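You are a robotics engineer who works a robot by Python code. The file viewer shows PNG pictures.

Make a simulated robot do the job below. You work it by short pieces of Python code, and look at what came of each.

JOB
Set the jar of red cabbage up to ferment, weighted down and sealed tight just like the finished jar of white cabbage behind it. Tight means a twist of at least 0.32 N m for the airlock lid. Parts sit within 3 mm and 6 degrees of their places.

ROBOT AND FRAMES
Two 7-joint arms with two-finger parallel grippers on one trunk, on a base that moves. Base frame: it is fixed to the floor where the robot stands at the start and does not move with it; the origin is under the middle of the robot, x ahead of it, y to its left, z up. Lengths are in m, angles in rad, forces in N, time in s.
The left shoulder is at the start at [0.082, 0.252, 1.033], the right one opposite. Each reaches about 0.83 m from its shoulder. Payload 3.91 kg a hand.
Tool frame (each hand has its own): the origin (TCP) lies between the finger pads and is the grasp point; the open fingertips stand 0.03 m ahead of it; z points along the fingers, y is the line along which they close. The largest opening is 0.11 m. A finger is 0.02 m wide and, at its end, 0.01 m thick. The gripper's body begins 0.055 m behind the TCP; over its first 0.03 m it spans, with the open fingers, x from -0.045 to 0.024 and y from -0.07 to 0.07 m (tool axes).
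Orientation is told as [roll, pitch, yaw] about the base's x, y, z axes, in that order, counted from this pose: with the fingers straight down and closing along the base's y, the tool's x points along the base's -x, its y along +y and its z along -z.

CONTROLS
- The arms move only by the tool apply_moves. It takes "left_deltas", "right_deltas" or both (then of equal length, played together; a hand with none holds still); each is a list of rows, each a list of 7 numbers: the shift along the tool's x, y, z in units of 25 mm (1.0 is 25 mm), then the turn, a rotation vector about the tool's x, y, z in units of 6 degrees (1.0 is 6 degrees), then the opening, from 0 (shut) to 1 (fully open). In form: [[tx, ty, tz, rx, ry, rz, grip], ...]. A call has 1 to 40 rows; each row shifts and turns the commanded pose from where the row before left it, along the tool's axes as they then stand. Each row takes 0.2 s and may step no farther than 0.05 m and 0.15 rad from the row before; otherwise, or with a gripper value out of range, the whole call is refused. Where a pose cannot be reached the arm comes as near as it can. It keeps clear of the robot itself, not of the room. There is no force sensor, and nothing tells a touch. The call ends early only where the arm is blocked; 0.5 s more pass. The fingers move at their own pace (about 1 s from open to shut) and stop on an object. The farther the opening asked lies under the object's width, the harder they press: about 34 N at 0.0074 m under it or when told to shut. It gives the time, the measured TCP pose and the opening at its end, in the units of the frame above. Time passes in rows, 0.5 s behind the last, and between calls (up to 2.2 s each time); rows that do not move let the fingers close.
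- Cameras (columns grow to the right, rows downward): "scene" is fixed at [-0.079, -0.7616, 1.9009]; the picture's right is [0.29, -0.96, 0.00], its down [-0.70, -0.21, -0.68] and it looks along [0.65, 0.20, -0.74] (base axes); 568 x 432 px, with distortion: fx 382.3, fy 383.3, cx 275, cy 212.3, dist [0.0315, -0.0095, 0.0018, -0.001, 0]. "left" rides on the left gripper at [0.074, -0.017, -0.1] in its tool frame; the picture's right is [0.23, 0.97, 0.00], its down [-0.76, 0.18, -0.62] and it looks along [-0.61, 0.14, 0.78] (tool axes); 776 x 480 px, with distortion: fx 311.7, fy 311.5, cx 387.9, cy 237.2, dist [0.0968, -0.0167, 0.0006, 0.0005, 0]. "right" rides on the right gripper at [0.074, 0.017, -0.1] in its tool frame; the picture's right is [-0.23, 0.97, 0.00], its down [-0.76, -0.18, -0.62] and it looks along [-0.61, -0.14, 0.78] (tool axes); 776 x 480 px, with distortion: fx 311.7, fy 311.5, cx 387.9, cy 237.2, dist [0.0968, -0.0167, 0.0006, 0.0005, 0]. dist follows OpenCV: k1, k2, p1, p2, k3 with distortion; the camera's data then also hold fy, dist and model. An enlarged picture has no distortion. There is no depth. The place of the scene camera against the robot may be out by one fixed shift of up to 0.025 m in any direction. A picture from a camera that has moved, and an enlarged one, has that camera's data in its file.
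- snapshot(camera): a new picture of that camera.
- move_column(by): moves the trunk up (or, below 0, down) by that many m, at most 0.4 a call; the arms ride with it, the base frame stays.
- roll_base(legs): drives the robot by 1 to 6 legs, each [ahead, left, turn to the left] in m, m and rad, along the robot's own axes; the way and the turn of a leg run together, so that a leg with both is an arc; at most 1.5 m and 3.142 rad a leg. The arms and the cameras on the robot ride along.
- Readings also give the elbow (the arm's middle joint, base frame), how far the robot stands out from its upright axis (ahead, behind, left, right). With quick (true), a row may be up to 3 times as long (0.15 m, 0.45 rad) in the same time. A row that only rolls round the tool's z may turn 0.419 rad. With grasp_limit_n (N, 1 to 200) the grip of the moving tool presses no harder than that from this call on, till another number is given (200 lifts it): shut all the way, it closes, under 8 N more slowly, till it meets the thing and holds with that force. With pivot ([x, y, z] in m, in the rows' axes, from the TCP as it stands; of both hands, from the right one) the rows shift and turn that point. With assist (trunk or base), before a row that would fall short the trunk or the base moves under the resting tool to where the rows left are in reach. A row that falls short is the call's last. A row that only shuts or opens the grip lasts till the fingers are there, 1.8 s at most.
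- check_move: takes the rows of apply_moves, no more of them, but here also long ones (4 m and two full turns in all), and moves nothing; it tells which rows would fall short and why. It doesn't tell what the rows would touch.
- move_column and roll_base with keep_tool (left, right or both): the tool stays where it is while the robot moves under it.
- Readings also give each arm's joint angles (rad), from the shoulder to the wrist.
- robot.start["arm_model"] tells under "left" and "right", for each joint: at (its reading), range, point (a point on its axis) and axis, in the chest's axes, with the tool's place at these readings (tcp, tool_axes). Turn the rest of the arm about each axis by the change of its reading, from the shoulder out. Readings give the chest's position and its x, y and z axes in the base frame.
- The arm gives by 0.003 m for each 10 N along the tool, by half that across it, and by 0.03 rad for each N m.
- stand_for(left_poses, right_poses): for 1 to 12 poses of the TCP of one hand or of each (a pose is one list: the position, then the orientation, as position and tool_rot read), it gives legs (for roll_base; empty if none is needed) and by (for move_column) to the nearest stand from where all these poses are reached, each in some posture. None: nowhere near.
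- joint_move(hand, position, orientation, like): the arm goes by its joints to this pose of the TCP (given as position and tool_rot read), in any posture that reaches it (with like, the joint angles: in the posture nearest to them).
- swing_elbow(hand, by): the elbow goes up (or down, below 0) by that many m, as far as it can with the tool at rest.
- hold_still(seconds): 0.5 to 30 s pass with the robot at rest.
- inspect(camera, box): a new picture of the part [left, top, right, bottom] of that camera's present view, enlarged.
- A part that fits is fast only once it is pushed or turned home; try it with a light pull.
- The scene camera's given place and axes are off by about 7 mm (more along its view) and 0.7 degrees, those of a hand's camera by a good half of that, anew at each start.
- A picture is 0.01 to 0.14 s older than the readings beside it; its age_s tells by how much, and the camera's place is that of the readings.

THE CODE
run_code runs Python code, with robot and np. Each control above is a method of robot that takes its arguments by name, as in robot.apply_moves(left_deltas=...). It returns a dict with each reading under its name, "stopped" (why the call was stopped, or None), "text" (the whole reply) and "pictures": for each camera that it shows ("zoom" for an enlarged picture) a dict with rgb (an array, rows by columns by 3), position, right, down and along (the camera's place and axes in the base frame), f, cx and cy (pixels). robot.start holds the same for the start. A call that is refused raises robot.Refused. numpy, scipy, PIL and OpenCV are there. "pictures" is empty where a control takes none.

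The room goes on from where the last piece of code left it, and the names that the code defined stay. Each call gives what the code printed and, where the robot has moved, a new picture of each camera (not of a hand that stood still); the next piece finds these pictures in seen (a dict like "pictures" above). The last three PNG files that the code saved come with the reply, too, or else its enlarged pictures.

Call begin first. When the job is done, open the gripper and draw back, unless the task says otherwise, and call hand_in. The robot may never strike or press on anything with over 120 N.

Request:
begin()

```text
The code runs in /workdir/runs/start0.
time_s: 0.0
left_position: [0.4318, 0.0104, 1.2244]
left_tool_rot: [0.0, 0.001, 0.0]
left_opening: 0.11
left_joint angles: [2.936, 0.103, -1.47, 1.131, 2.248, -2.011, 1.227]
left_elbow: [0.3201, 0.2562, 1.2666]
right_position: [0.3599, -0.3447, 1.1971]
right_tool_rot: [-0.001, 0.0, 0.0]
right_opening: 0.1101
right_joint angles: [0.487, 2.25, 0.784, 1.733, -0.731, 1.944, -2.491]
right_elbow: [0.1249, -0.4968, 1.2548]
trunk travel left (down, up): [-0.294, 0.221]
robot x, y, heading: [-0.0046, -0.003, 0.001]
stands out: [0.479, 0.317, 0.326, 0.578]
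chest position: [0.0643, 0.0, 1.0447]
chest axes: [[0.8295, 0.0, -0.5585], [0.0, 1.0, 0.0], [0.5585, 0.0, 0.8295]]
at 0 s; pictures: scene, right, left
```

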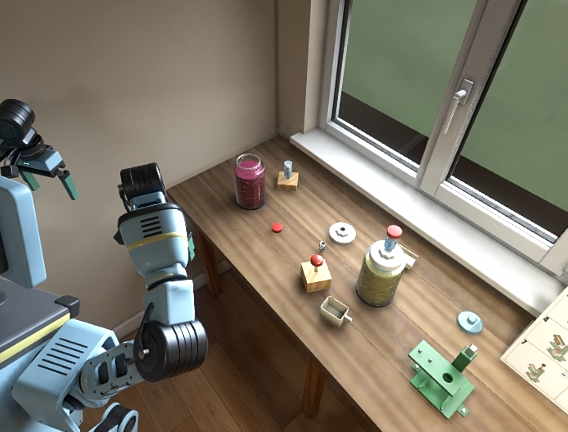

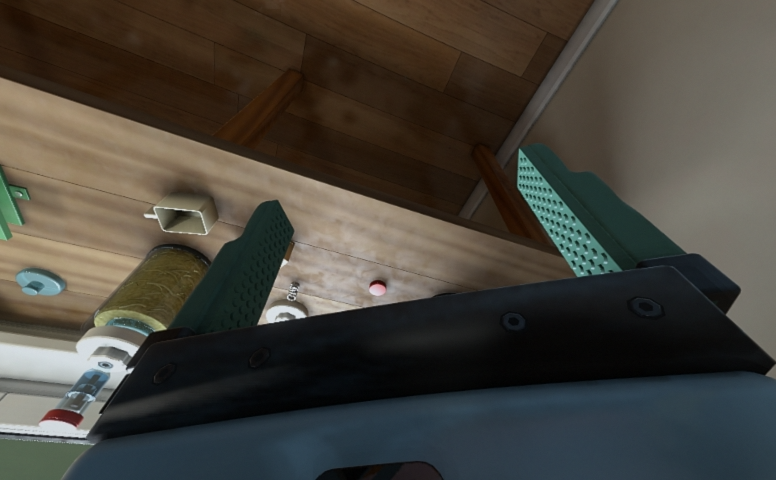

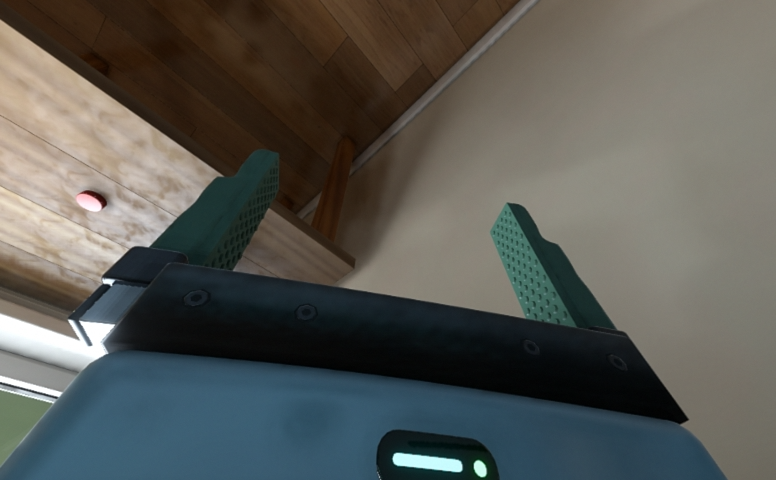

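```python
print(robot.start.keys())
for k,v in robot.start['pictures'].items():
    print(k,{a:b for a,b in v.items() if a!='rgb'})
print(robot.start['arm_model'])
from PIL import Image
r=robot.inspect(camera='scene',box=[220,140,320,240]); Image.fromarray(r['pictures']['zoom']['rgb']).save('a.png')
r=robot.inspect(camera='scene',box=[290,210,430,340]); Image.fromarray(r['pictures']['zoom']['rgb']).save('b.png')
r=robot.inspect(camera='scene',box=[400,280,568,432]); Image.fromarray(r['pictures']['zoom']['rgb']).save('c.png')
print({a:b for a,b in r['pictures']['zoom'].items() if a!='rgb'})
```

```text
dict_keys(['stopped', 'text', 'time_s', 'left_position', 'left_tool_rot', 'left_opening', 'left_joint angles', 'left_elbow', 'right_position', 'right_tool_rot', 'right_opening', 'right_joint angles', 'right_elbow', 'trunk travel left (down, up)', 'robot x, y, heading', 'stands out', 'chest position', 'chest axes', 'pictures', 'arm_model'])
scene {'position': array([-0.079 , -0.7616,  1.9009]), 'right': array([ 0.2915, -0.9566,  0.    ]), 'down': array([-0.705 , -0.2148, -0.6759]), 'along': array([ 0.6466,  0.197 , -0.737 ]), 'f': 382.3, 'cx': 275.0, 'cy': 212.3, 'fy': 383.3, 'dist': array([ 0.0315, -0.0095,  0.0018, -0.001 ,  0.    ]), 'model': 'radial', 'age_s': 0.1}
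right {'position': array([ 0.2862, -0.3279,  1.2984]), 'right': array([ 0.2286,  0.9735, -0.0018]), 'down': array([ 0.7604, -0.1773,  0.6248]), 'along': array([ 0.608 , -0.1442, -0.7808]), 'f': 311.7, 'cx': 387.9, 'cy': 237.2, 'fy': 311.5, 'dist': array([ 0.0968, -0.0167,  0.0006,  0.0005,  0.    ]), 'model': 'radial', 'age_s': 0.109}
left {'position': array([ 0.3585, -0.0072,  1.3265]), 'right': array([-2.276e-01,  9.737e-01,  5.000e-04]), 'down': array([0.7609, 0.1776, 0.6241]), 'along': array([ 0.6077,  0.1424, -0.7813]), 'f': 311.7, 'cx': 387.9, 'cy': 237.2, 'fy': 311.5, 'dist': array([ 0.0968, -0.0167,  0.0006,  0.0005,  0.    ]), 'model': 'radial', 'age_s': 0.097}
{'left': {'at': [2.93582, 0.10245, -1.46904, 1.13097, 2.24729, -2.0101, 1.22714], 'range': [[-1.15192, 2.96706], [-0.40143, 2.56563], [-2.56563, 2.56563], [0.03491, 2.51327], [-2.86234, 2.86234], [-2.00713, 2.00713], [-3.00197, 3.00197]], 'point': [[0.02, 0.182, 0.0], [0.02, 0.252, 0.0], [0.0403, 0.2622, 0.0972], [0.0853, 0.2563, 0.3277], [0.0933, 0.188, 0.404], [0.0965, 0.01, 0.5134], [0.1272, 0.01, 0.4678]], 'axis': [[0.0, -1.0, 0.0], [-0.9789, 0.0, 0.2043], [-0.2032, -0.1022, -0.9738], [0.976, -0.1011, -0.193], [-0.0153, 0.8519, -0.5235], [-0.7805, -0.3374, -0.5262], [-0.5591, 0.0002, 0.8291]], 'slides': [False, False, False, False, False, False, False], 'tcp': [0.2027, 0.01, 0.3559], 'tool_axes': [[-0.8291, -0.0005, -0.5591], [-0.0003, 1.0, -0.0005], [0.5591, -0.0002, -0.8291]]}, 'right': {'at': [0.48695, 2.2506, 0.78435, 1.73329, -0.73129, 1.9436, -2.49093], 'range': [[-1.15192, 2.96706], [-0.40143, 2.56563], [-2.56563, 2.56563], [0.03491, 2.51327], [-2.86234, 2.86234], [-2.00713, 2.00713], [-3.00197, 3.00197]], 'point': [[0.02, -0.182, 0.0], [0.02, -0.252, 0.0], [-0.0094, -0.3297, 0.0555], [-0.0668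, -0.4975, 0.2094], [-0.0333, -0.4629, 0.3002], [0.0525, -0.3451, 0.4498], [0.0833, -0.3451, 0.4042]], 'axis': [[0.0, -1.0, 0.0], [-0.8837, 0.0, -0.468], [-0.2942, -0.7777, 0.5555], [-0.8819, 0.4449, 0.1559], [0.4111, 0.564, 0.7161], [-0.5024, 0.7957, -0.3383], [0.5587, 0.0001, -0.8294]], 'slides': [False, False, False, False, False, False, False], 'tcp': [0.1587, -0.3451, 0.2922], 'tool_axes': [[-0.8294, 0.0002, -0.5587], [0.0001, 1.0, 0.0002], [0.5587, 0.0001, -0.8294]]}}
{'position': array([-0.079 , -0.7616,  1.9009]), 'right': array([ 0.2915, -0.9566,  0.    ]), 'down': array([-0.705 , -0.2148, -0.6759]), 'along': array([ 0.6466,  0.197 , -0.737 ]), 'f': 1106.9, 'cx': -272.2, 'cy': -191.5, 'age_s': 0.1}
at 0 s; pictures: a.png, b.png, c.png
```

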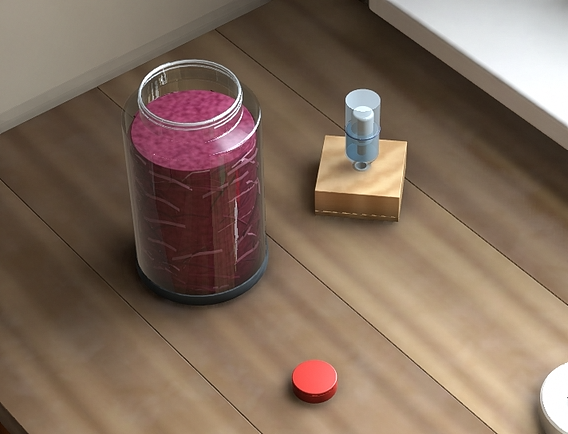

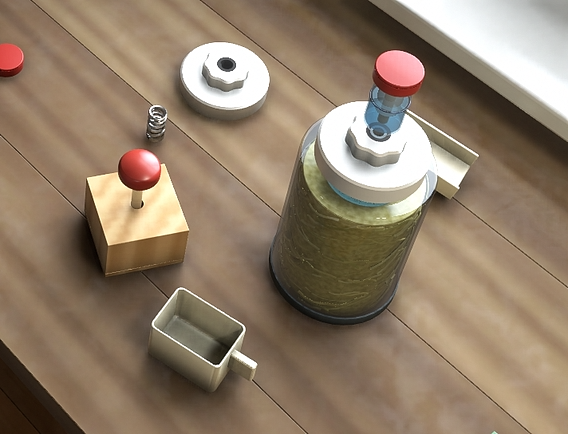

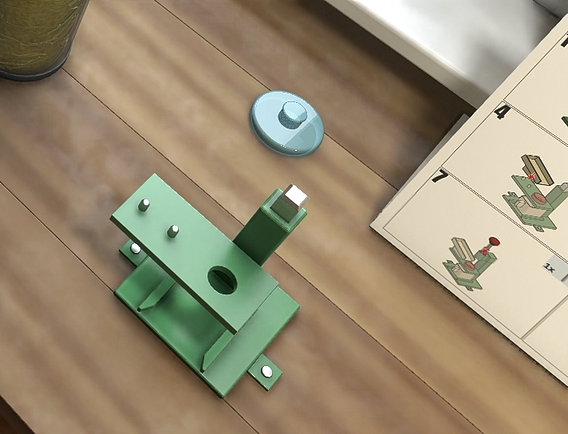

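```python
import cv2
from scipy.spatial.transform import Rotation as Rot
from PIL import Image
np.set_printoptions(precision=4,suppress=True,linewidth=150)
def ray(p,u,v):
    f=p['f']; fy=p.get('fy',f)
    if p.get('dist') is not None:
        K=np.array([[f,0,p['cx']],[0,fy,p['cy']],[0,0,1.]])
        x,y=cv2.undistortPointsIter(np.array([[[u,v]]],float),K,np.array(p['dist'],float),None,None,(3,50,1e-9))[0,0]
    else:
        x=(u-p['cx'])/f; y=(v-p['cy'])/fy
    d=np.array(p['right'])*x+np.array(p['down'])*y+np.array(p['along'])
    return np.array(p['position'],float),d/np.linalg.norm(d)
def proj(p,P):
    P=np.atleast_2d(P)-np.array(p['position'])
    x=P@np.array(p['right']); y=P@np.array(p['down']); z=P@np.array(p['along'])
    x=x/z;y=y/z
    if p.get('dist') is not None:
        k1,k2,p1,p2,k3=p['dist']; r2=x*x+y*y; g=1+k1*r2+k2*r2**2+k3*r2**3
        x,y=x*g+2*p1*x*y+p2*(r2+2*x*x), y*g+p1*(r2+2*y*y)+2*p2*x*y
    return np.stack([p['f']*x+p['cx'],p.get('fy',p['f'])*y+p['cy']],-1)
def tri(rs):
    A=np.zeros((3,3));b=np.zeros(3)
    for o,d in rs:
        M=np.eye(3)-np.outer(d,d);A+=M;b+=M@o
    X=np.linalg.solve(A,b)
    return X,[round(float(np.linalg.norm(np.cross(X-o,d))),4) for o,d in rs]
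def onz(p,u,v,z):
    o,d=ray(p,u,v); return o+d*(z-o[2])/d[2]
def save(p,n): Image.fromarray(p['rgb']).save(n)
def zoom(cam,box,n=None):
    p=robot.inspect(camera=cam,box=[int(b) for b in box])['pictures']['zoom']
    if n: save(p,n)
    return p
P0=robot.start['pictures']
print(tri([ray(P0['scene'],277,227),ray(P0['right'],377,288),ray(P0['left'],91,201)]))
z1=zoom('scene',[350,215,425,310],'a.png')
z2=zoom('right',[20,230,240,440],'b.png')
z3=zoom('scene',[320,210,370,260],'c.png')
```

```text
(array([ 0.8332, -0.489 ,  0.7794]), [0.0026, 0.0056, 0.005])
at 0 s; pictures: a.png, b.png, c.png
```

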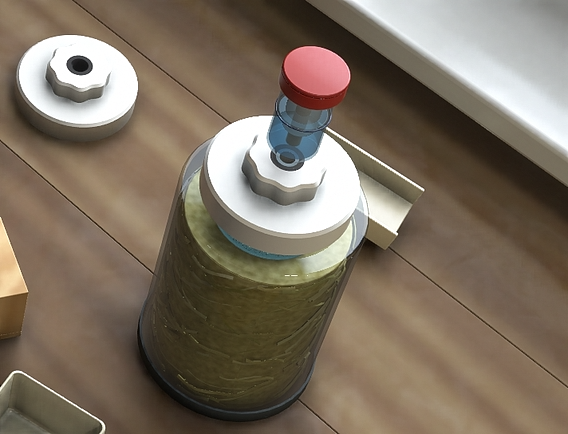

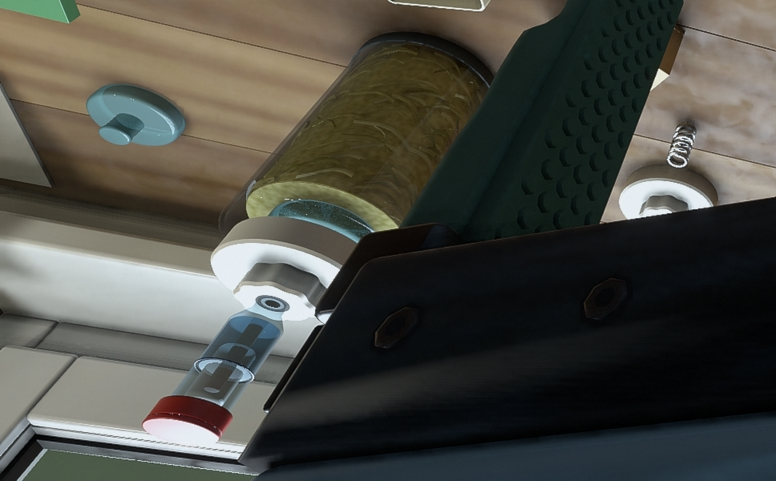

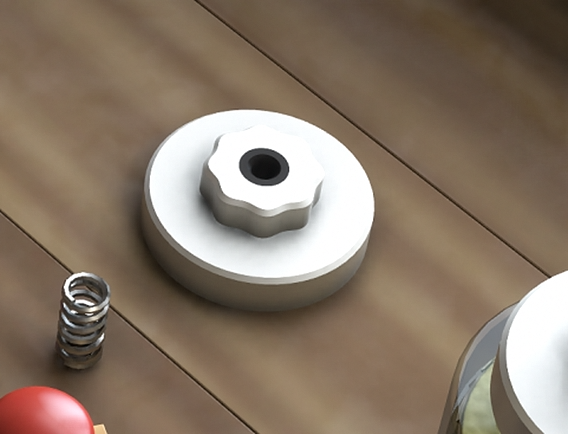

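```python
S=P0['scene']
for n,(u,v,z) in dict(redjar_base=(251,200,.765),redjar_top=(249,157,.765+.17),block=(288,178,.79),cap=(277,227,.778),lid=(342,232,.785),spring=(322,250,.765),knobblock=(316,272,.81),cup=(335,315,.78),whitejar=(376,292,.765),weight=(469,322,.775),green=(440,385,.77),tray=(410,258,.77),corner=(166,189,.765),edge=(368,431,.765),edge2=(260,302,.765),back=(279,135,.765),back2=(480,285,.765),board=(503,360,.765)).items():
    print(n,onz(S,u,v,z))
print(tri([ray(P0['scene'],470,320),ray(P0['right'],33,290)]))
print(tri([ray(P0['scene'],394,231),ray(P0['right'],58,427)]))
print(tri([ray(P0['scene'],166,189),ray(P0['left'],355,261)]))
```

```text
redjar_base [ 0.9547 -0.3425  0.765 ]
redjar_top [ 1.0213 -0.3191  0.935 ]
block [ 1.1027 -0.46    0.79  ]
cap [ 0.8352 -0.4911  0.778 ]
lid [ 0.8776 -0.7349  0.785 ]
spring [ 0.7879 -0.6791  0.765 ]
knobblock [ 0.6571 -0.6824  0.81  ]
cup [ 0.537  -0.7738  0.78  ]
whitejar [ 0.669  -0.8903  0.765 ]
weight [ 0.6412 -1.18    0.775 ]
green [ 0.4196 -1.0963  0.77  ]
tray [ 0.8422 -0.9901  0.77  ]
corner [0.9111 0.025  0.765 ]
edge [ 0.246  -0.9184  0.765 ]
edge2 [ 0.5186 -0.5277  0.765 ]
back [ 1.4183 -0.3262  0.765 ]
back2 [ 0.8015 -1.2247  0.765 ]
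board [ 0.5508 -1.2738  0.765 ]
(array([ 0.6265, -1.1684,  0.8161]), [0.0032, 0.0032])
(array([ 0.6586, -0.8765,  1.0971]), [0.0027, 0.0027])
(array([0.9201, 0.0364, 0.7416]), [0.0086, 0.0086])
at 0 s; pictures: none, as the robot has not moved
```

```python
R0=np.diag([-1.,1,-1])
def Rof(rpy): return Rot.from_euler('xyz',rpy).as_matrix()@R0
def rpyof(R): return Rot.from_matrix(R@R0.T).as_euler('xyz')
st=dict(robot.start)
def upd(r):
    global st
    for k,v in r.items():
        if k!='pictures': st[k]=v
    if r.get('stopped'): print('STOPPED:',r['stopped'])
    return r
def pose(h): return np.array(st[h+'_position'],float),Rof(st[h+'_tool_rot'])
def show():
    for k in ['time_s','left_position','left_tool_rot','left_opening','left_joint angles','left_elbow','right_position','right_tool_rot','right_opening','right_joint angles','right_elbow','trunk travel left (down, up)','robot x, y, heading','stands out','chest position']:
        print(k,st.get(k))
grip={'left':1.0,'right':1.0}
def rows_between(p0,Ra,p1,Rb,g,step=0.03,astep=0.12,nmin=1):
    rv=Rot.from_matrix(Ra.T@Rb).as_rotvec()
    n=int(max(nmin,np.ceil(np.linalg.norm(p1-p0)/step),np.ceil(np.linalg.norm(rv)/astep)))
    rows=[];R=Ra.copy()
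    for i in range(n):
        d=R.T@((p1-p0)/n)
        rows.append(list(d/0.025)+list(rv/n/np.radians(6))+[g])
        R=R@Rot.from_rotvec(rv/n).as_matrix()
    return rows
def path_rows(h,wps,g=None,step=0.03,astep=0.12):
    p,R=pose(h); rows=[]
    if g is None: g=grip[h]
    for q,Q in wps:
        q=p if q is None else np.array(q,float); Q=R if Q is None else Q
        rows+=rows_between(p,R,q,Q,g,step,astep); p,R=q,Q
    return [[float(x) for x in r] for r in rows]
def play(h,rows,**kw):
    for i in range(0,len(rows),40):
        r=upd(robot.apply_moves(**{h+'_deltas':rows[i:i+40]},**kw))
        if r.get('stopped'): break
    return r
def go(h,p=None,R=None,g=None,step=0.03,astep=0.12,**kw):
    if g is not None: grip[h]=g
    r=play(h,path_rows(h,[(p,R)],None,step,astep),**kw)
    q,Q=pose(h)
    print(h,'at',q,'rpy',np.array(st[h+'_tool_rot']),'open',st[h+'_opening'], 'err',None if p is None else (q-p)*1000, None if R is None else np.degrees(Rot.from_matrix(Q@R.T).as_rotvec()))
    return r
def chk(h,wps):
    r=robot.check_move(**{h+'_deltas':path_rows(h,wps,None,0.1,0.3)}); print(r['text']); return r
TH=np.radians(-35.2)
N=np.array([np.cos(TH),np.sin(TH),0]);L=np.array([-np.sin(TH),np.cos(TH),0]);Z=np.array([0,0,1.])
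def T(n,l,z): return N*n+L*l+Z*z
def toT(p): return np.array([p@N,p@L,p[2]])
r=upd(robot.roll_base(legs=[[0,0,TH],[0.28,-0.25,0]])); show(); print(r['text'])
```

```text
time_s 4.6
left_position [0.435, -0.6057, 1.2259]
left_tool_rot [-0.001, -0.001, -0.62]
left_opening 0.11
left_joint angles [2.936, 0.103, -1.47, 1.131, 2.248, -2.011, 1.227]
left_elbow [0.4866, -0.3402, 1.2676]
right_position [0.1706, -0.8526, 1.1991]
right_tool_rot [0.0, -0.001, -0.619]
right_opening 0.1101
right_joint angles [0.487, 2.25, 0.785, 1.733, -0.731, 1.944, -2.491]
right_elbow [-0.1079, -0.8401, 1.2573]
trunk travel left (down, up) [-0.294, 0.221]
robot x, y, heading [0.0792, -0.3628, -0.62]
stands out [0.479, 0.317, 0.327, 0.577]
chest position [0.1314, -0.4005, 1.0436]
time_s: 4.6
left_position: [0.435, -0.6057, 1.2259]
left_tool_rot: [-0.001, -0.001, -0.62]
left_opening: 0.11
left_joint angles: [2.936, 0.103, -1.47, 1.131, 2.248, -2.011, 1.227]
left_elbow: [0.4866, -0.3402, 1.2676]
right_position: [0.1706, -0.8526, 1.1991]
right_tool_rot: [0.0, -0.001, -0.619]
right_opening: 0.1101
right_joint angles: [0.487, 2.25, 0.785, 1.733, -0.731, 1.944, -2.491]
right_elbow: [-0.1079, -0.8401, 1.2573]
trunk travel left (down, up): [-0.294, 0.221]
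robot x, y, heading: [0.0792, -0.3628, -0.62]
stands out: [0.479, 0.317, 0.327, 0.577]
chest position: [0.1314, -0.4005, 1.0436]
chest axes: [[0.675, -0.4825, -0.5582], [0.5812, 0.8138, -0.0007], [0.4546, -0.3239, 0.8297]]
at 5 s; pictures: scene, right, left
```

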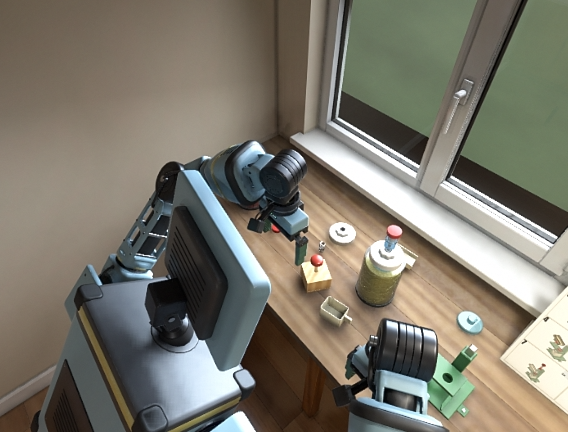

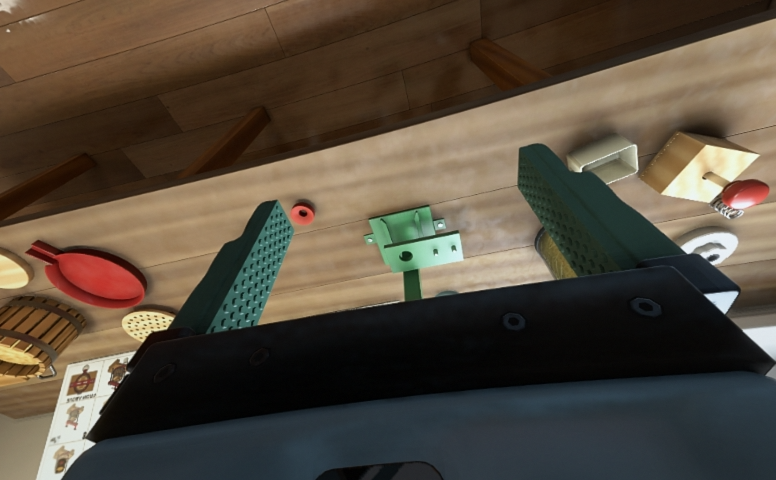

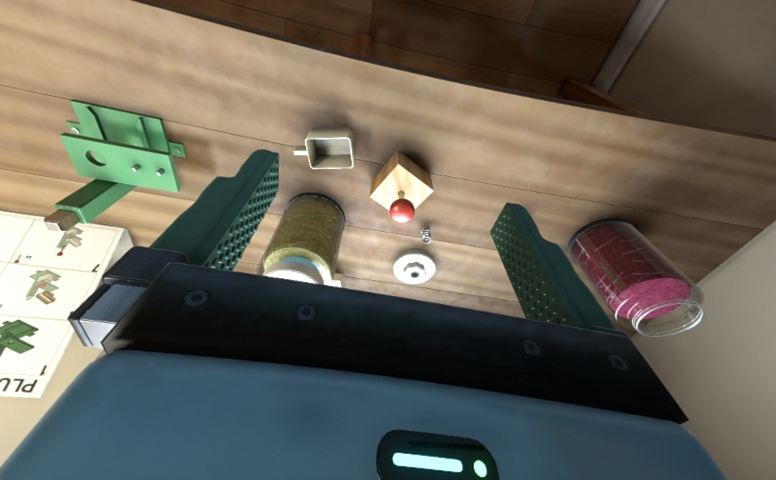

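```python
def RT(yaw=0,pitch=0,roll=0): return Rof([np.radians(roll),np.radians(pitch),TH+np.radians(yaw)])
print(toT(pose('left')[0]),toT(pose('right')[0]))
V={}
V['L1']=seen['left'];V['R1']=seen['right']
chk('left',[(T(0.78,-0.10,1.15),RT(0,-30))])
chk('right',[(T(0.82,-0.50,1.15),RT(0,-30))])
```

```text
[ 0.7046 -0.2442  1.2259] [ 0.6309 -0.5984  1.1991]
every row is in reach
every row is in reach
at 5 s; pictures: scene
```

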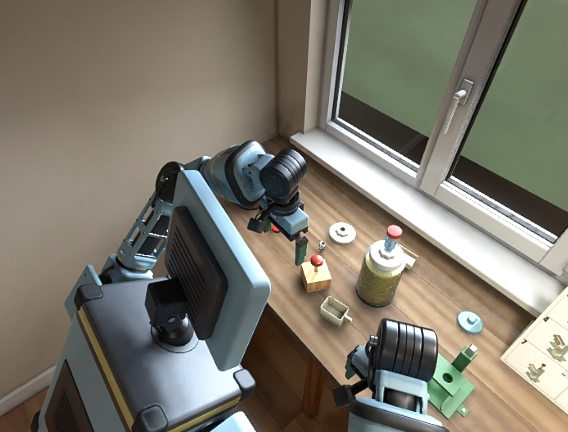

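```python
go('left',T(0.82,0.0,1.15),RT(0,-30))
go('right',T(0.85,-0.50,1.15),RT(0,-30))
show()
```

```text
left at [ 0.6725 -0.4727  1.1498] rpy [-0.002 -0.52  -0.614] open 0.11 err [ 2.4412 -0.0255 -0.2   ] [ 0.0376  0.2258 -0.0367]
right at [ 0.4062 -0.8983  1.1493] rpy [-0.001 -0.517 -0.615] open 0.1101 err [-0.157   0.2399 -0.7   ] [ 0.1774  0.3375 -0.0654]
time_s 9.3
left_position [0.6705, -0.4732, 1.1504]
left_tool_rot [-0.001, -0.52, -0.614]
left_opening 0.11
left_joint angles [2.761, 0.82, -1.499, 1.71, 1.641, -1.693, 0.901]
left_elbow [0.5881, -0.1433, 1.1739]
right_position [0.4062, -0.8983, 1.1493]
right_tool_rot [-0.001, -0.517, -0.615]
right_opening 0.1101
right_joint angles [0.003, 2.48, 1.016, 1.592, -1.203, 1.323, -2.365]
right_elbow [0.0263, -0.8652, 1.2586]
trunk travel left (down, up) [-0.294, 0.221]
robot x, y, heading [0.0793, -0.3632, -0.62]
stands out [0.602, 0.316, 0.545, 0.517]
chest position [0.1301, -0.4022, 1.0432]
at 9 s; pictures: scene, right, left
```

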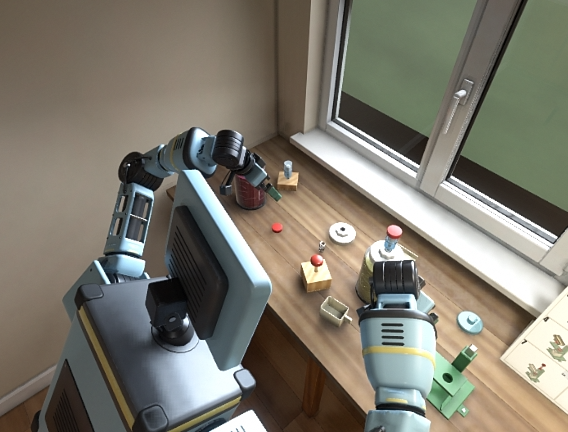

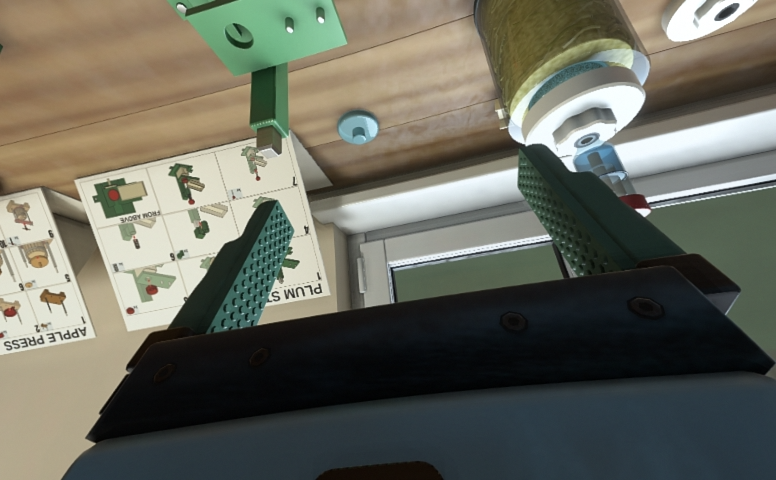

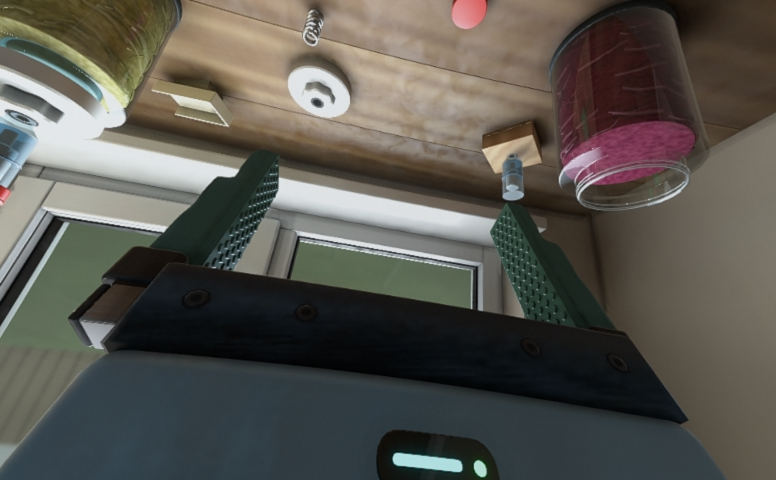

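```python
V['L2']=seen['left'];V['R2']=seen['right']
V['L2jar']=zoom('left',[460,0,776,220],'a.png')
V['R2wj']=zoom('right',[450,0,750,230],'b.png')
V['R2w']=zoom('right',[315,100,400,155],'c.png')
for k in ['L2jar','R2wj','R2w']: print(V[k]['rgb'].shape,V[k]['f'])
```

```text
(481, 776, 3) 712.6
(481, 776, 3) 682.5
(481, 776, 3) 2796.6
at 9 s; pictures: a.png, b.png, c.png
```

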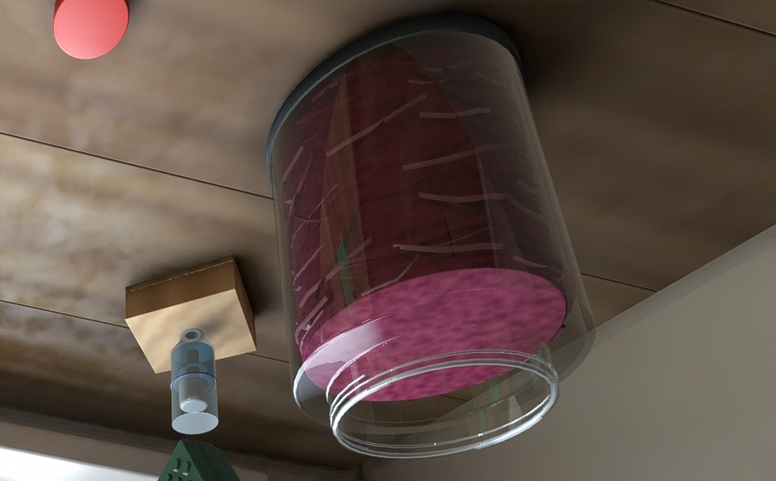

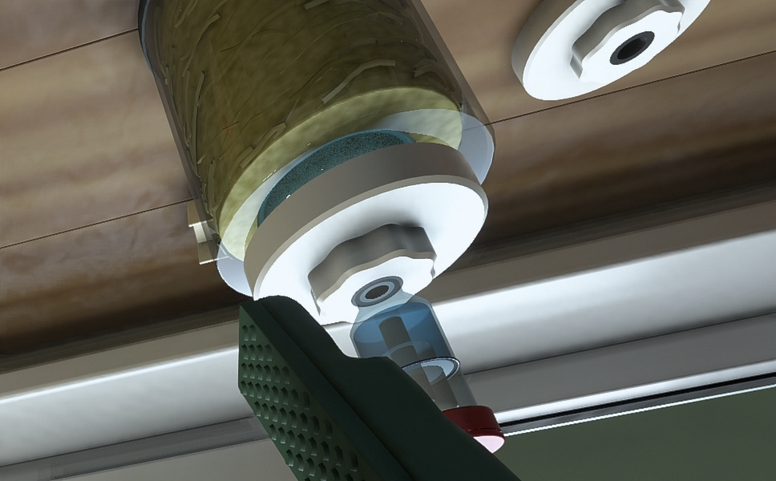

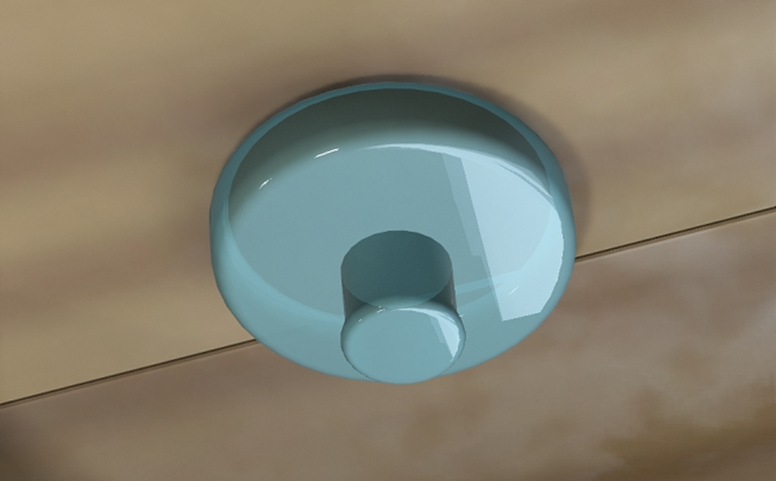

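```python
from scipy.optimize import least_squares
def circ(c,r,n=720):
    a=np.linspace(0,2*np.pi,n,endpoint=False)
    return np.array(c)+r*np.stack([np.cos(a),np.sin(a),0*a],-1)
def fitc(obs,x0,fix={}):
    # obs: list of (pic, pts); horizontal circle x,y,z,r
    free=[i for i in range(4) if i not in fix]
    def full(x):
        f=np.array(x0,float); f[free]=x
        for k,v in fix.items(): f[k]=v
        return f
    def res(x):
        f=full(x);o=[]
        for p,pts in obs:
            C=proj(p,circ(f[:3],f[3],360)); A=C;B=np.roll(C,-1,0);D=B-A
            for q in pts:
                t=np.clip(((q-A)*D).sum(1)/(D*D).sum(1),0,1)
                E=q-(A+t[:,None]*D); dd=np.linalg.norm(E,axis=1);i=dd.argmin()
                o.append(dd[i]*np.sign(D[i,0]*E[i,1]-D[i,1]*E[i,0]))
        return np.array(o)
    s=least_squares(res,np.array(x0,float)[free],x_scale=0.01,diff_step=None)
    f=full(s.x); print('circle',f,'T',toT(f[:3]),'rms px',np.sqrt(np.mean(s.fun**2)).round(2)); return f
def overlay(p,cs,n,pts=[]):
    im=np.ascontiguousarray(p['rgb']).copy()
    for c in cs:
        for q in proj(p,circ(c[:3],c[3],90)): cv2.circle(im,(int(round(q[0])),int(round(q[1]))),1,(0,255,0),-1)
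    for P in pts:
        q=proj(p,P)[0]; cv2.drawMarker(im,(int(round(q[0])),int(round(q[1]))),(255,255,0),0,10,1)
    Image.fromarray(im).save(n)
X,e=tri([ray(V['L1'],414,273),ray(V['L2'],317,101),ray(V['R2wj'],632,47)]);print('lid grommet',X,toT(X),e)
X,e=tri([ray(V['L2'],22,118),ray(V['R2wj'],377,291),ray(z2,271,303)]);print('white grommet',X,toT(X),e)
X,e=tri([ray(V['R2w'],403,343),ray(z2,116,134)]);print('weight knob',X,toT(X),e)
X,e=tri([ray(V['L2jar'],91,27),ray(P0['right'],377.5,289),ray(P0['left'],91,202)]);print('cap',X,toT(X),e)
rim=fitc([(V['L2jar'],[(331,425),(345,446),(410,459),(490,446),(545,415),(560,388),(540,364),(480,359),(400,372),(350,396)]),(V['L1'],[(635,327),(650,336),(680,333),(703,315),(690,303),(660,306)])],[0.96,-0.35,0.98,0.045])
base=fitc([(V['L2jar'],[(266,160),(290,98),(350,43),(440,14),(500,25),(522,55)]),(V['L1'],[(568,250),(576,232),(605,219),(628,223)])],[0.96,-0.35,0.77,0.06])
for z in [0.76,0.78]:
  print([toT(onz(V['L1'],u,v,z)) for u,v in [(150,2),(400,66),(600,106),(770,134)]])
```

```text
lid grommet [ 0.8488 -0.7119  0.833 ] [ 1.104  -0.0924  0.833 ] [0.0035, 0.0019, 0.0017]
white grommet [ 0.6501 -0.8588  1.0187] [ 1.0262 -0.327   1.0187] [0.0028, 0.0013, 0.0036]
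weight knob [ 0.6173 -1.1453  0.8341] [ 1.1646 -0.58    0.8341] [0.0002, 0.0002]
cap [ 0.8248 -0.4797  0.793 ] [0.9505 0.0834 0.793 ] [0.0033, 0.0028, 0.0054]
circle [ 0.9374 -0.3295  0.996   0.0453] T [0.956  0.2711 0.996 ] rms px 1.55
circle [ 0.9384 -0.3279  0.7979  0.063 ] T [0.9558 0.273  0.7979] rms px 0.96
[array([ 0.7371, -0.5734,  0.76  ]), array([ 0.7271, -0.2189,  0.76  ]), array([0.7173, 0.1232, 0.76  ]), array([0.7069, 0.4229, 0.76  ])]
[array([ 0.7333, -0.5624,  0.78  ]), array([ 0.7237, -0.2204,  0.78  ]), array([0.7143, 0.1096, 0.78  ]), array([0.7042, 0.3987, 0.78  ])]
at 9 s; pictures: none, as the robot has not moved
```

```python
def P6(p,R): return [float(x) for x in list(p)+list(rpyof(R))]
print(robot.stand_for(right_poses=[P6(T(1.165,-0.58,0.83),RT()),P6(T(1.165,-0.58,1.0),RT())])['text'])
chk('right',[(T(1.0,-0.58,1.1),RT()),(T(1.085,-0.58,0.95),RT()),(T(1.085,-0.58,0.83),RT())])
X,e=tri([ray(V['R2'],268,147),ray(P0['scene'],471,348)]);print('green post',X,toT(X),e)
```

```text
legs: [[0.225, -0.225, 0.0], [0.0, 0.0, 0.524]]
by: 0.0
right hand would fall short: row 1, 2, 3, 4, 5, 6 (row 1: joint 2 at its end (1 is at the shoulder); short by 0.015 m and 0.052 rad; no clear posture reaches the last pose from here; it does with the base 0.2 m ahead and 0.0 to the left; with assist the robot looks for a place from which the rows are in reach)
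green post [ 0.4509 -1.1151  0.952 ] [ 1.0113 -0.6513  0.952 ] [0.0039, 0.0039]
at 9 s; pictures: scene
```

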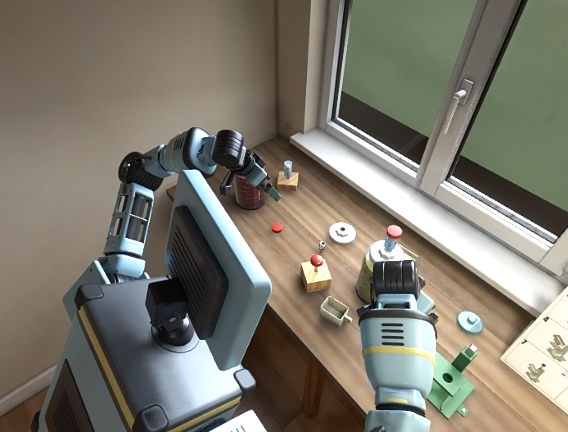

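```python
chk('left',[(T(0.62,-0.05,1.05),RT(0,20))])
```

```text
every row is in reach
at 9 s; pictures: scene
```

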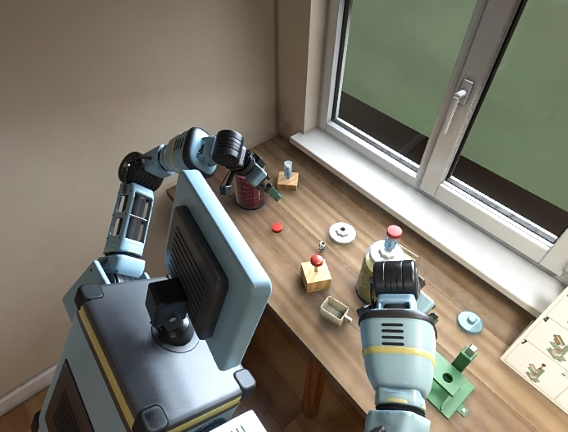

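```python
go('left',T(0.62,-0.05,1.05),RT(0,20)); show()
```

```text
left at [ 0.4789 -0.3984  1.0519] rpy [ 0.002  0.347 -0.614] open 0.11 err [ 1.0918 -0.1547  1.9   ] [ 0.0198 -0.1588 -0.0187]
time_s 11.4
left_position [0.4789, -0.3984, 1.0519]
left_tool_rot [0.002, 0.347, -0.614]
left_opening 0.11
left_joint angles [2.646, 0.84, -1.515, 2.046, 2.405, -1.871, 1.363]
left_elbow [0.598, -0.1458, 1.1488]
right_position [0.4066, -0.8985, 1.1491]
right_tool_rot [-0.003, -0.518, -0.616]
right_opening 0.1101
right_joint angles [0.0, 2.478, 1.012, 1.595, -1.206, 1.316, -2.363]
right_elbow [0.0269, -0.8634, 1.2558]
trunk travel left (down, up) [-0.294, 0.221]
robot x, y, heading [0.0792, -0.3632, -0.62]
stands out [0.602, 0.316, 0.545, 0.517]
chest position [0.1301, -0.4016, 1.0473]
at 11 s; pictures: scene, left
```

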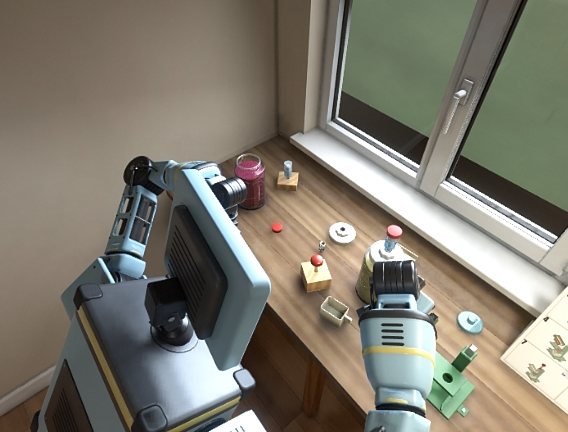

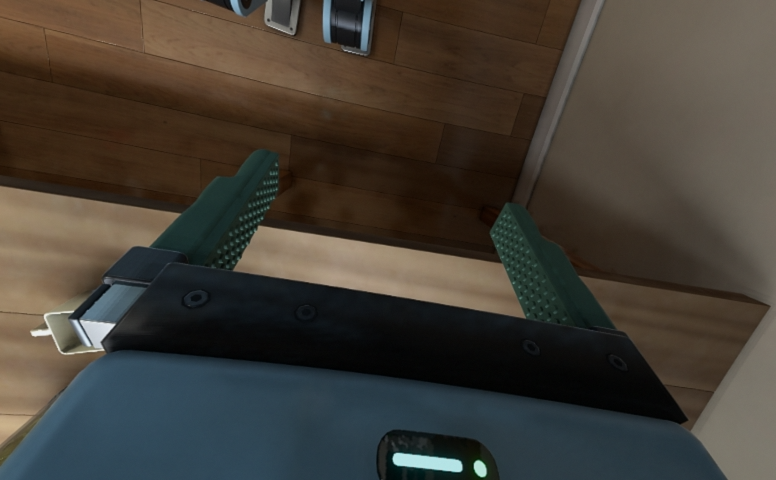

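```python
V['L3']=seen['left']
p=V['L3']
print('wall',toT(onz(p,515,195,0)),toT(onz(p,583,0,0)))
print('leg',toT(onz(p,490,208,0)), 'mid leg',toT(onz(V['R1'],482,42,0)),toT(onz(V['R1'],262,112,0)),toT(onz(V['L1'],362,42,0)))
print('wheel',toT(onz(p,350,52,0.08)),toT(onz(p,280,35,0.1)))
print('corner',toT(onz(p,768,305,0.79)))
chk('left',[(T(0.62,-0.10,0.98),RT(0,42))])
```

```text
wall [0.7038 0.5587 0.    ] [0.0886 0.5407 0.    ]
leg [0.7715 0.4798 0.    ] mid leg [ 0.8002 -0.3053  0.    ] [ 0.835  -1.1612  0.    ] [ 0.8163 -0.3128  0.    ]
wheel [ 0.3903 -0.1371  0.08  ] [ 0.4021 -0.3314  0.1   ]
corner [0.7065 0.5386 0.79  ]
every row is in reach
at 11 s; pictures: scene
```

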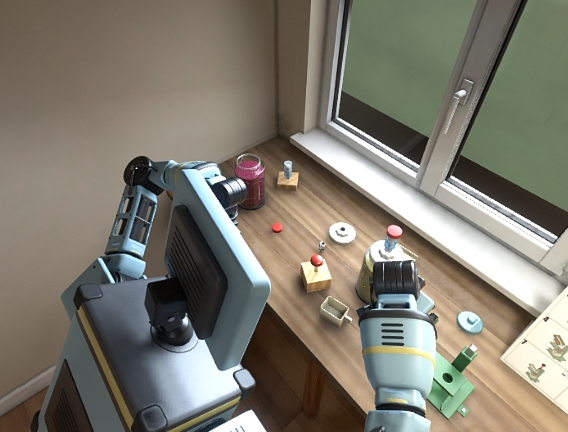

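```python
go('left',T(0.62,-0.10,0.98),RT(0,42)); show()
```

```text
left at [ 0.4464 -0.4403  0.977 ] rpy [ 0.001  0.733 -0.613] open 0.11 err [-2.5866 -1.1975 -3.    ] [ 0.0335 -0.0263  0.0393]
time_s 12.7
left_position [0.4464, -0.4403, 0.977]
left_tool_rot [0.001, 0.733, -0.613]
left_opening 0.11
left_joint angles [2.438, 0.675, -1.642, 1.941, 2.519, -1.784, 1.353]
left_elbow [0.6179, -0.2111, 1.1042]
right_position [0.4067, -0.8983, 1.1492]
right_tool_rot [-0.003, -0.518, -0.614]
right_opening 0.1101
right_joint angles [0.005, 2.48, 1.016, 1.588, -1.203, 1.323, -2.367]
right_elbow [0.0282, -0.8653, 1.255]
trunk travel left (down, up) [-0.294, 0.221]
robot x, y, heading [0.0792, -0.3632, -0.62]
stands out [0.602, 0.317, 0.501, 0.516]
chest position [0.1317, -0.4014, 1.0438]
at 13 s; pictures: scene, left
```

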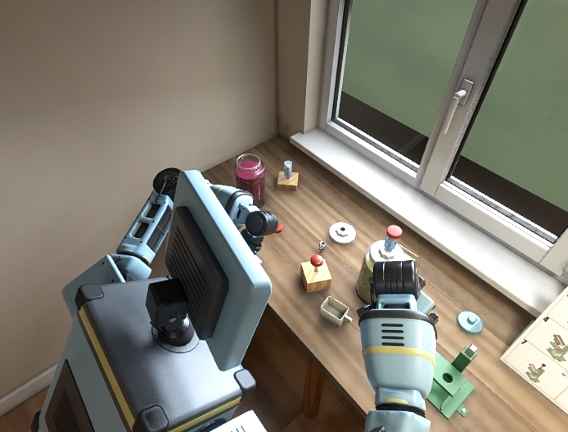

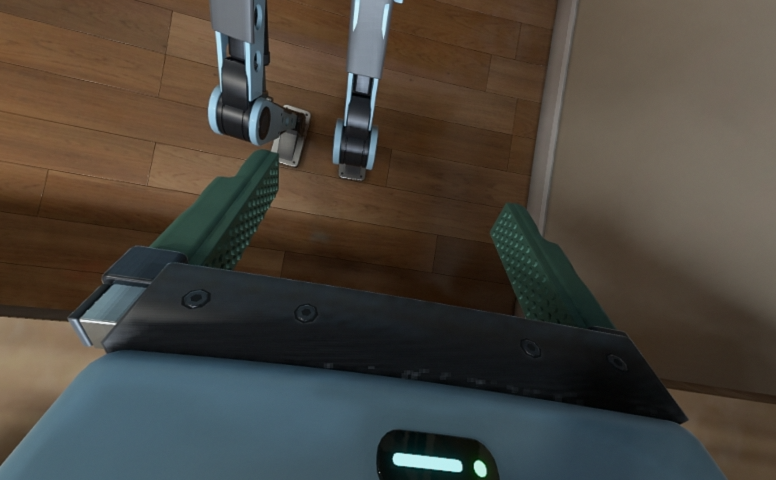

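```python
AM=robot.start['arm_model']
def fk_chest(h,q):
    m=AM[h];Rr=np.eye(3);t=np.zeros(3);pts=[]
    for i in range(7):
        a=np.array(m['axis'][i]);a=a/np.linalg.norm(a);c=np.array(m['point'][i])
        pts.append(Rr@c+t)
        Ri=Rot.from_rotvec(a*(q[i]-m['at'][i])).as_matrix()
        t=t+Rr@(c-Ri@c);Rr=Rr@Ri
    return Rr@np.array(m['tcp'])+t, Rr@np.array(m['tool_axes']).T, np.array(pts)
def chest_now(): return np.array(st['chest position']),np.array(st['chest axes']).T
def chest_at(n,l,deg):
    a=TH+np.radians(deg);Rz=Rot.from_euler('z',a).as_matrix()
    return T(n,l,0)+Rz@np.array([0.066,0,1.044]),Rz@np.array(robot.start['chest axes']).T
def fk(h,q,ch=None):
    c,C=ch or chest_now();p,R,pts=fk_chest(h,q)
    return c+C@p,C@R,c+pts@C.T
for h in ['left','right']:
    p,R,pts=fk(h,st[h+'_joint angles']);print(p-pose(h)[0],np.degrees(Rot.from_matrix(R@pose(h)[1].T).as_rotvec()),pts[3],st[h+'_elbow'])
    print([np.linalg.norm(pts[i+1]-pts[i]).round(3) for i in range(6)],np.linalg.norm(p-pts[6]))
def ik(h,p,R,q0,ch=None,w=0.002):
    rg=np.array(AM[h]['range']);q0=np.clip(q0,rg[:,0]+0.031,rg[:,1]-0.031)
    def res(q):
        a,B,_=fk(h,q,ch)
        return np.r_[a-p,0.2*Rot.from_matrix(B@R.T).as_rotvec(),w*(q-q0)]
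    s=least_squares(res,q0,bounds=(rg[:,0]+0.03,rg[:,1]-0.03))
    return s.x,np.linalg.norm(s.fun[:6])
def iks(h,p,R,ch=None,n=25,seed=0):
    rg=np.array(AM[h]['range']);rs=np.random.RandomState(seed);out=[]
    for i in range(n):
        q,e=ik(h,p,R,rs.uniform(rg[:,0],rg[:,1]),ch,0.0005)
        if e<0.001: out.append(q)
    out.sort(key=lambda q:fk(h,q,ch)[2][3][2])
    for q in out: print(q.round(2),'elbow T',toT(fk(h,q,ch)[2][3]).round(3))
    return out
print('weight')
o=iks('right',T(1.165,-0.58,0.825),RT(20),chest_at(0.48,-0.42,25),12)
print('jar')
o=iks('right',T(0.956,0.272,1.0),RT(30),chest_at(0.46,0.03,20),12)
```

```text
[0.0013 0.0001 0.    ] [-0.0873  0.0779  0.0472] [ 0.6176 -0.2119  1.1059] [0.6179, -0.2111, 1.1042]
[np.float64(0.07), np.float64(0.1), np.float64(0.235), np.float64(0.103), np.float64(0.209), np.float64(0.055)] 0.1349841268868945
[ 0.0005 -0.0007  0.0014] [ 0.0024 -0.1669 -0.0346] [ 0.028  -0.8635  1.2554] [0.0282, -0.8653, 1.255]
[np.float64(0.07), np.float64(0.1), np.float64(0.235), np.float64(0.103), np.float64(0.209), np.float64(0.055)] 0.1350119808164278
weight
[ 1.46  0.87 -0.52  1.52 -2.07  1.98 -2.74] elbow T [ 0.936 -0.756  0.907]
[ 1.46  0.87 -0.52  1.52  1.08 -1.98  0.4 ] elbow T [ 0.936 -0.756  0.907]
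[ 1.72 -0.24  0.98  1.52 -1.08 -1.98 -0.96] elbow T [ 0.915 -0.436  0.907]
[ 1.65  1.01 -0.87  1.52 -1.86  1.8  -2.67] elbow T [ 0.939 -0.781  0.952]
[ 1.89 -0.32  1.24  1.52 -1.29 -1.8  -1.04] elbow T [ 0.915 -0.41   0.955]
[ 2.02  1.09 -1.42  1.52 -1.64  1.59 -2.63] elbow T [ 0.942 -0.793  1.011]
[-0.29  2.35  0.38  1.52 -0.99  1.01 -2.79] elbow T [ 0.944 -0.736  1.163]
[ 2.66 -0.13  2.37  1.52  0.92  0.97  2.25] elbow T [ 0.926 -0.465  1.173]
[ 2.75 -0.02  2.54  1.52  0.69  0.86  2.39] elbow T [ 0.929 -0.499  1.197]
jar
[ 2.25 -0.1  -1.14  1.07 -1.71  1.98 -2.15] elbow T [ 0.909 -0.009  1.072]
[ 2.25 -0.1  -1.14  1.07  1.44 -1.98  0.99] elbow T [ 0.909 -0.009  1.072]
[ 2.25 -0.1  -1.14  1.07  1.44 -1.98  0.99] elbow T [ 0.909 -0.009  1.072]
[ 2.25 -0.1  -1.14  1.07  1.44 -1.98  0.99] elbow T [ 0.909 -0.009  1.072]
[ 2.64 -0.07 -1.83  1.07 -1.02  1.56 -2.24] elbow T [ 0.885 -0.028  1.177]
at 13 s; pictures: none, as the robot has not moved
```

```python
go('left',T(0.66,-0.12,1.2),RT(0,0))
go('right',T(0.68,-0.56,1.2),RT(0,-10))
def rob(): 
    x,y,a=st['robot x, y, heading']; t=toT(np.array([x,y,0])); return t[0],t[1],np.degrees(a-TH)
print(rob())
def leg_to(n,l):
    x,y,a=st['robot x, y, heading']; d=T(n,l,0)-np.array([x,y,0])
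    return [float(d[0]*np.cos(a)+d[1]*np.sin(a)),float(-d[0]*np.sin(a)+d[1]*np.cos(a)),0.0]
r=upd(robot.roll_base(legs=[leg_to(0.46,-0.45),[0,0,float(np.radians(25))]])); show(); print(rob())
```

```text
left at [ 0.4708 -0.4783  1.1988] rpy [ 0.001  0.004 -0.612] open 0.11 err [ 0.6562  0.2027 -1.2   ] [0.1787 0.1545 0.1349]
right at [ 0.2318 -0.8472  1.1987] rpy [-0.001 -0.182 -0.616] open 0.1101 err [-1.0564  2.3751 -1.3   ] [-0.293  -0.3169 -0.1044]
(np.float64(0.2740780931810111), np.float64(-0.25113358763467103), np.float64(-0.32338329811103483))
time_s 20.4
left_position [0.5231, -0.5694, 1.1982]
left_tool_rot [-0.002, 0.002, -0.18]
left_opening 0.11
left_joint angles [2.918, 0.525, -1.424, 1.628, 2.318, -1.995, 1.33]
left_elbow [0.4854, -0.298, 1.2416]
right_position [0.4593, -1.0042, 1.1996]
right_tool_rot [-0.001, -0.181, -0.185]
right_opening 0.1101
right_joint angles [0.29, 2.271, 1.035, 1.731, -0.878, 1.824, -2.384]
right_elbow [0.188, -1.141, 1.2512]
trunk travel left (down, up) [-0.294, 0.22]
robot x, y, heading [0.1156, -0.6334, -0.185]
stands out [0.441, 0.316, 0.463, 0.569]
chest position [0.1807, -0.6422, 1.0446]
(np.float64(0.4595741793094879), np.float64(-0.45094400285624225), np.float64(24.600280790079776))
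at 20 s; pictures: scene, right, left
```

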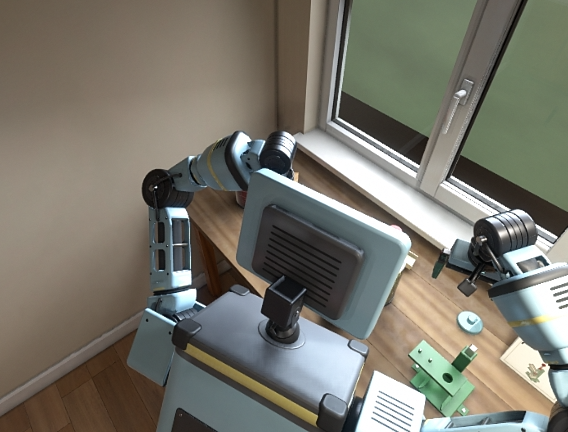

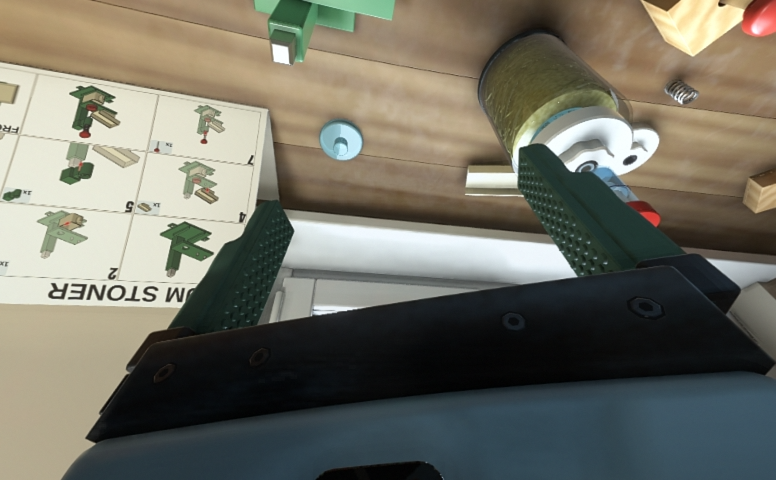

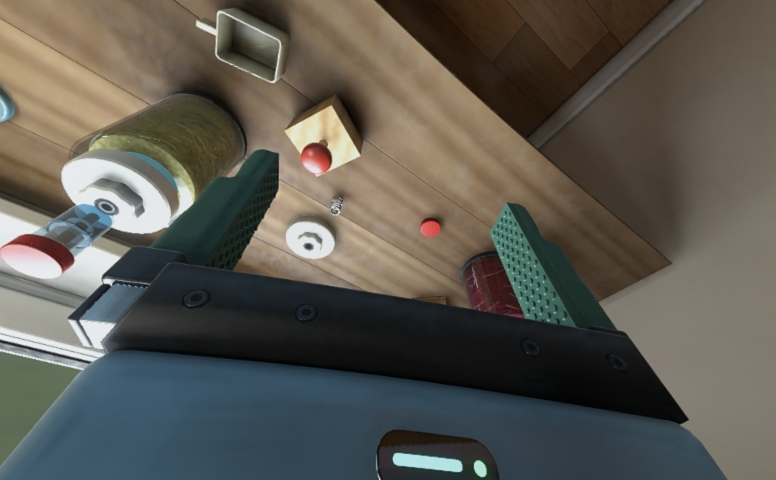

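```python
CAL={'left':[],'right':[]}
def shot(h,name=None):
    r=upd(robot.snapshot(camera=h)); p=r['pictures'][h]; p['pose']=pose(h); p['hand']=h
    if name: V[name]=p
    return p
def cal(h,name=None):
    upd(robot.hold_still(seconds=0.5))
    p=shot(h,name); CAL[h].append(p); return p
cal('right','R3'); cal('left','L4')
wps=[(T(0.90,-0.53,1.10),RT(50,-45)),(T(1.0,-0.58,1.12),RT(20,-10)),(T(1.08,-0.60,1.10),RT(-15,0)),(T(1.10,-0.55,1.08),RT(60,5))]
chk('right',wps)
```

```text
right hand would fall short: row 14 (row 14: joint 6, 7 at its end (1 is at the shoulder); short by 0.008 m and 0.209 rad; another posture of the arm reaches the last pose; with assist the robot looks for a place from which the rows are in reach)
at 21 s; pictures: scene
```

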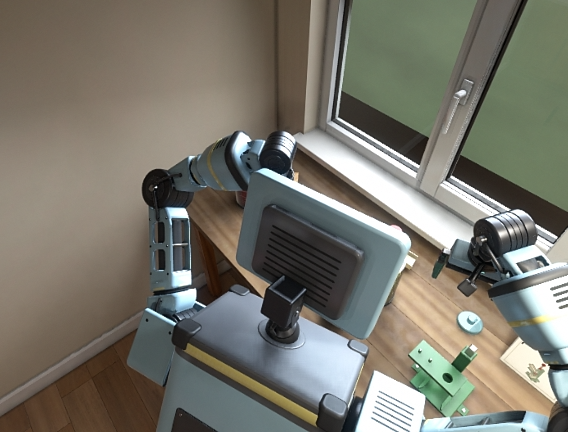

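```python
go('right',*wps[0]); cal('right','R4'); show()
```

```text
right at [ 0.4304 -0.9528  1.1002] rpy [-0.002 -0.781  0.258] open 0.1101 err [ 0.4787 -0.9241  0.2   ] [-0.1428  0.2229 -0.0985]
time_s 23.9
left_position [0.5229, -0.5689, 1.1994]
left_tool_rot [-0.002, 0.002, -0.178]
left_opening 0.11
left_joint angles [2.918, 0.525, -1.424, 1.628, 2.318, -1.995, 1.33]
left_elbow [0.4863, -0.299, 1.2425]
right_position [0.4304, -0.9535, 1.1006]
right_tool_rot [-0.003, -0.784, 0.263]
right_opening 0.1101
right_joint angles [0.356, 1.773, 1.089, 2.468, -1.258, 1.281, -2.424]
right_elbow [0.1257, -1.2138, 1.1219]
trunk travel left (down, up) [-0.294, 0.22]
robot x, y, heading [0.1156, -0.6334, -0.185]
stands out [0.433, 0.316, 0.463, 0.642]
chest position [0.1808, -0.642, 1.0446]
at 24 s; pictures: scene, right
```

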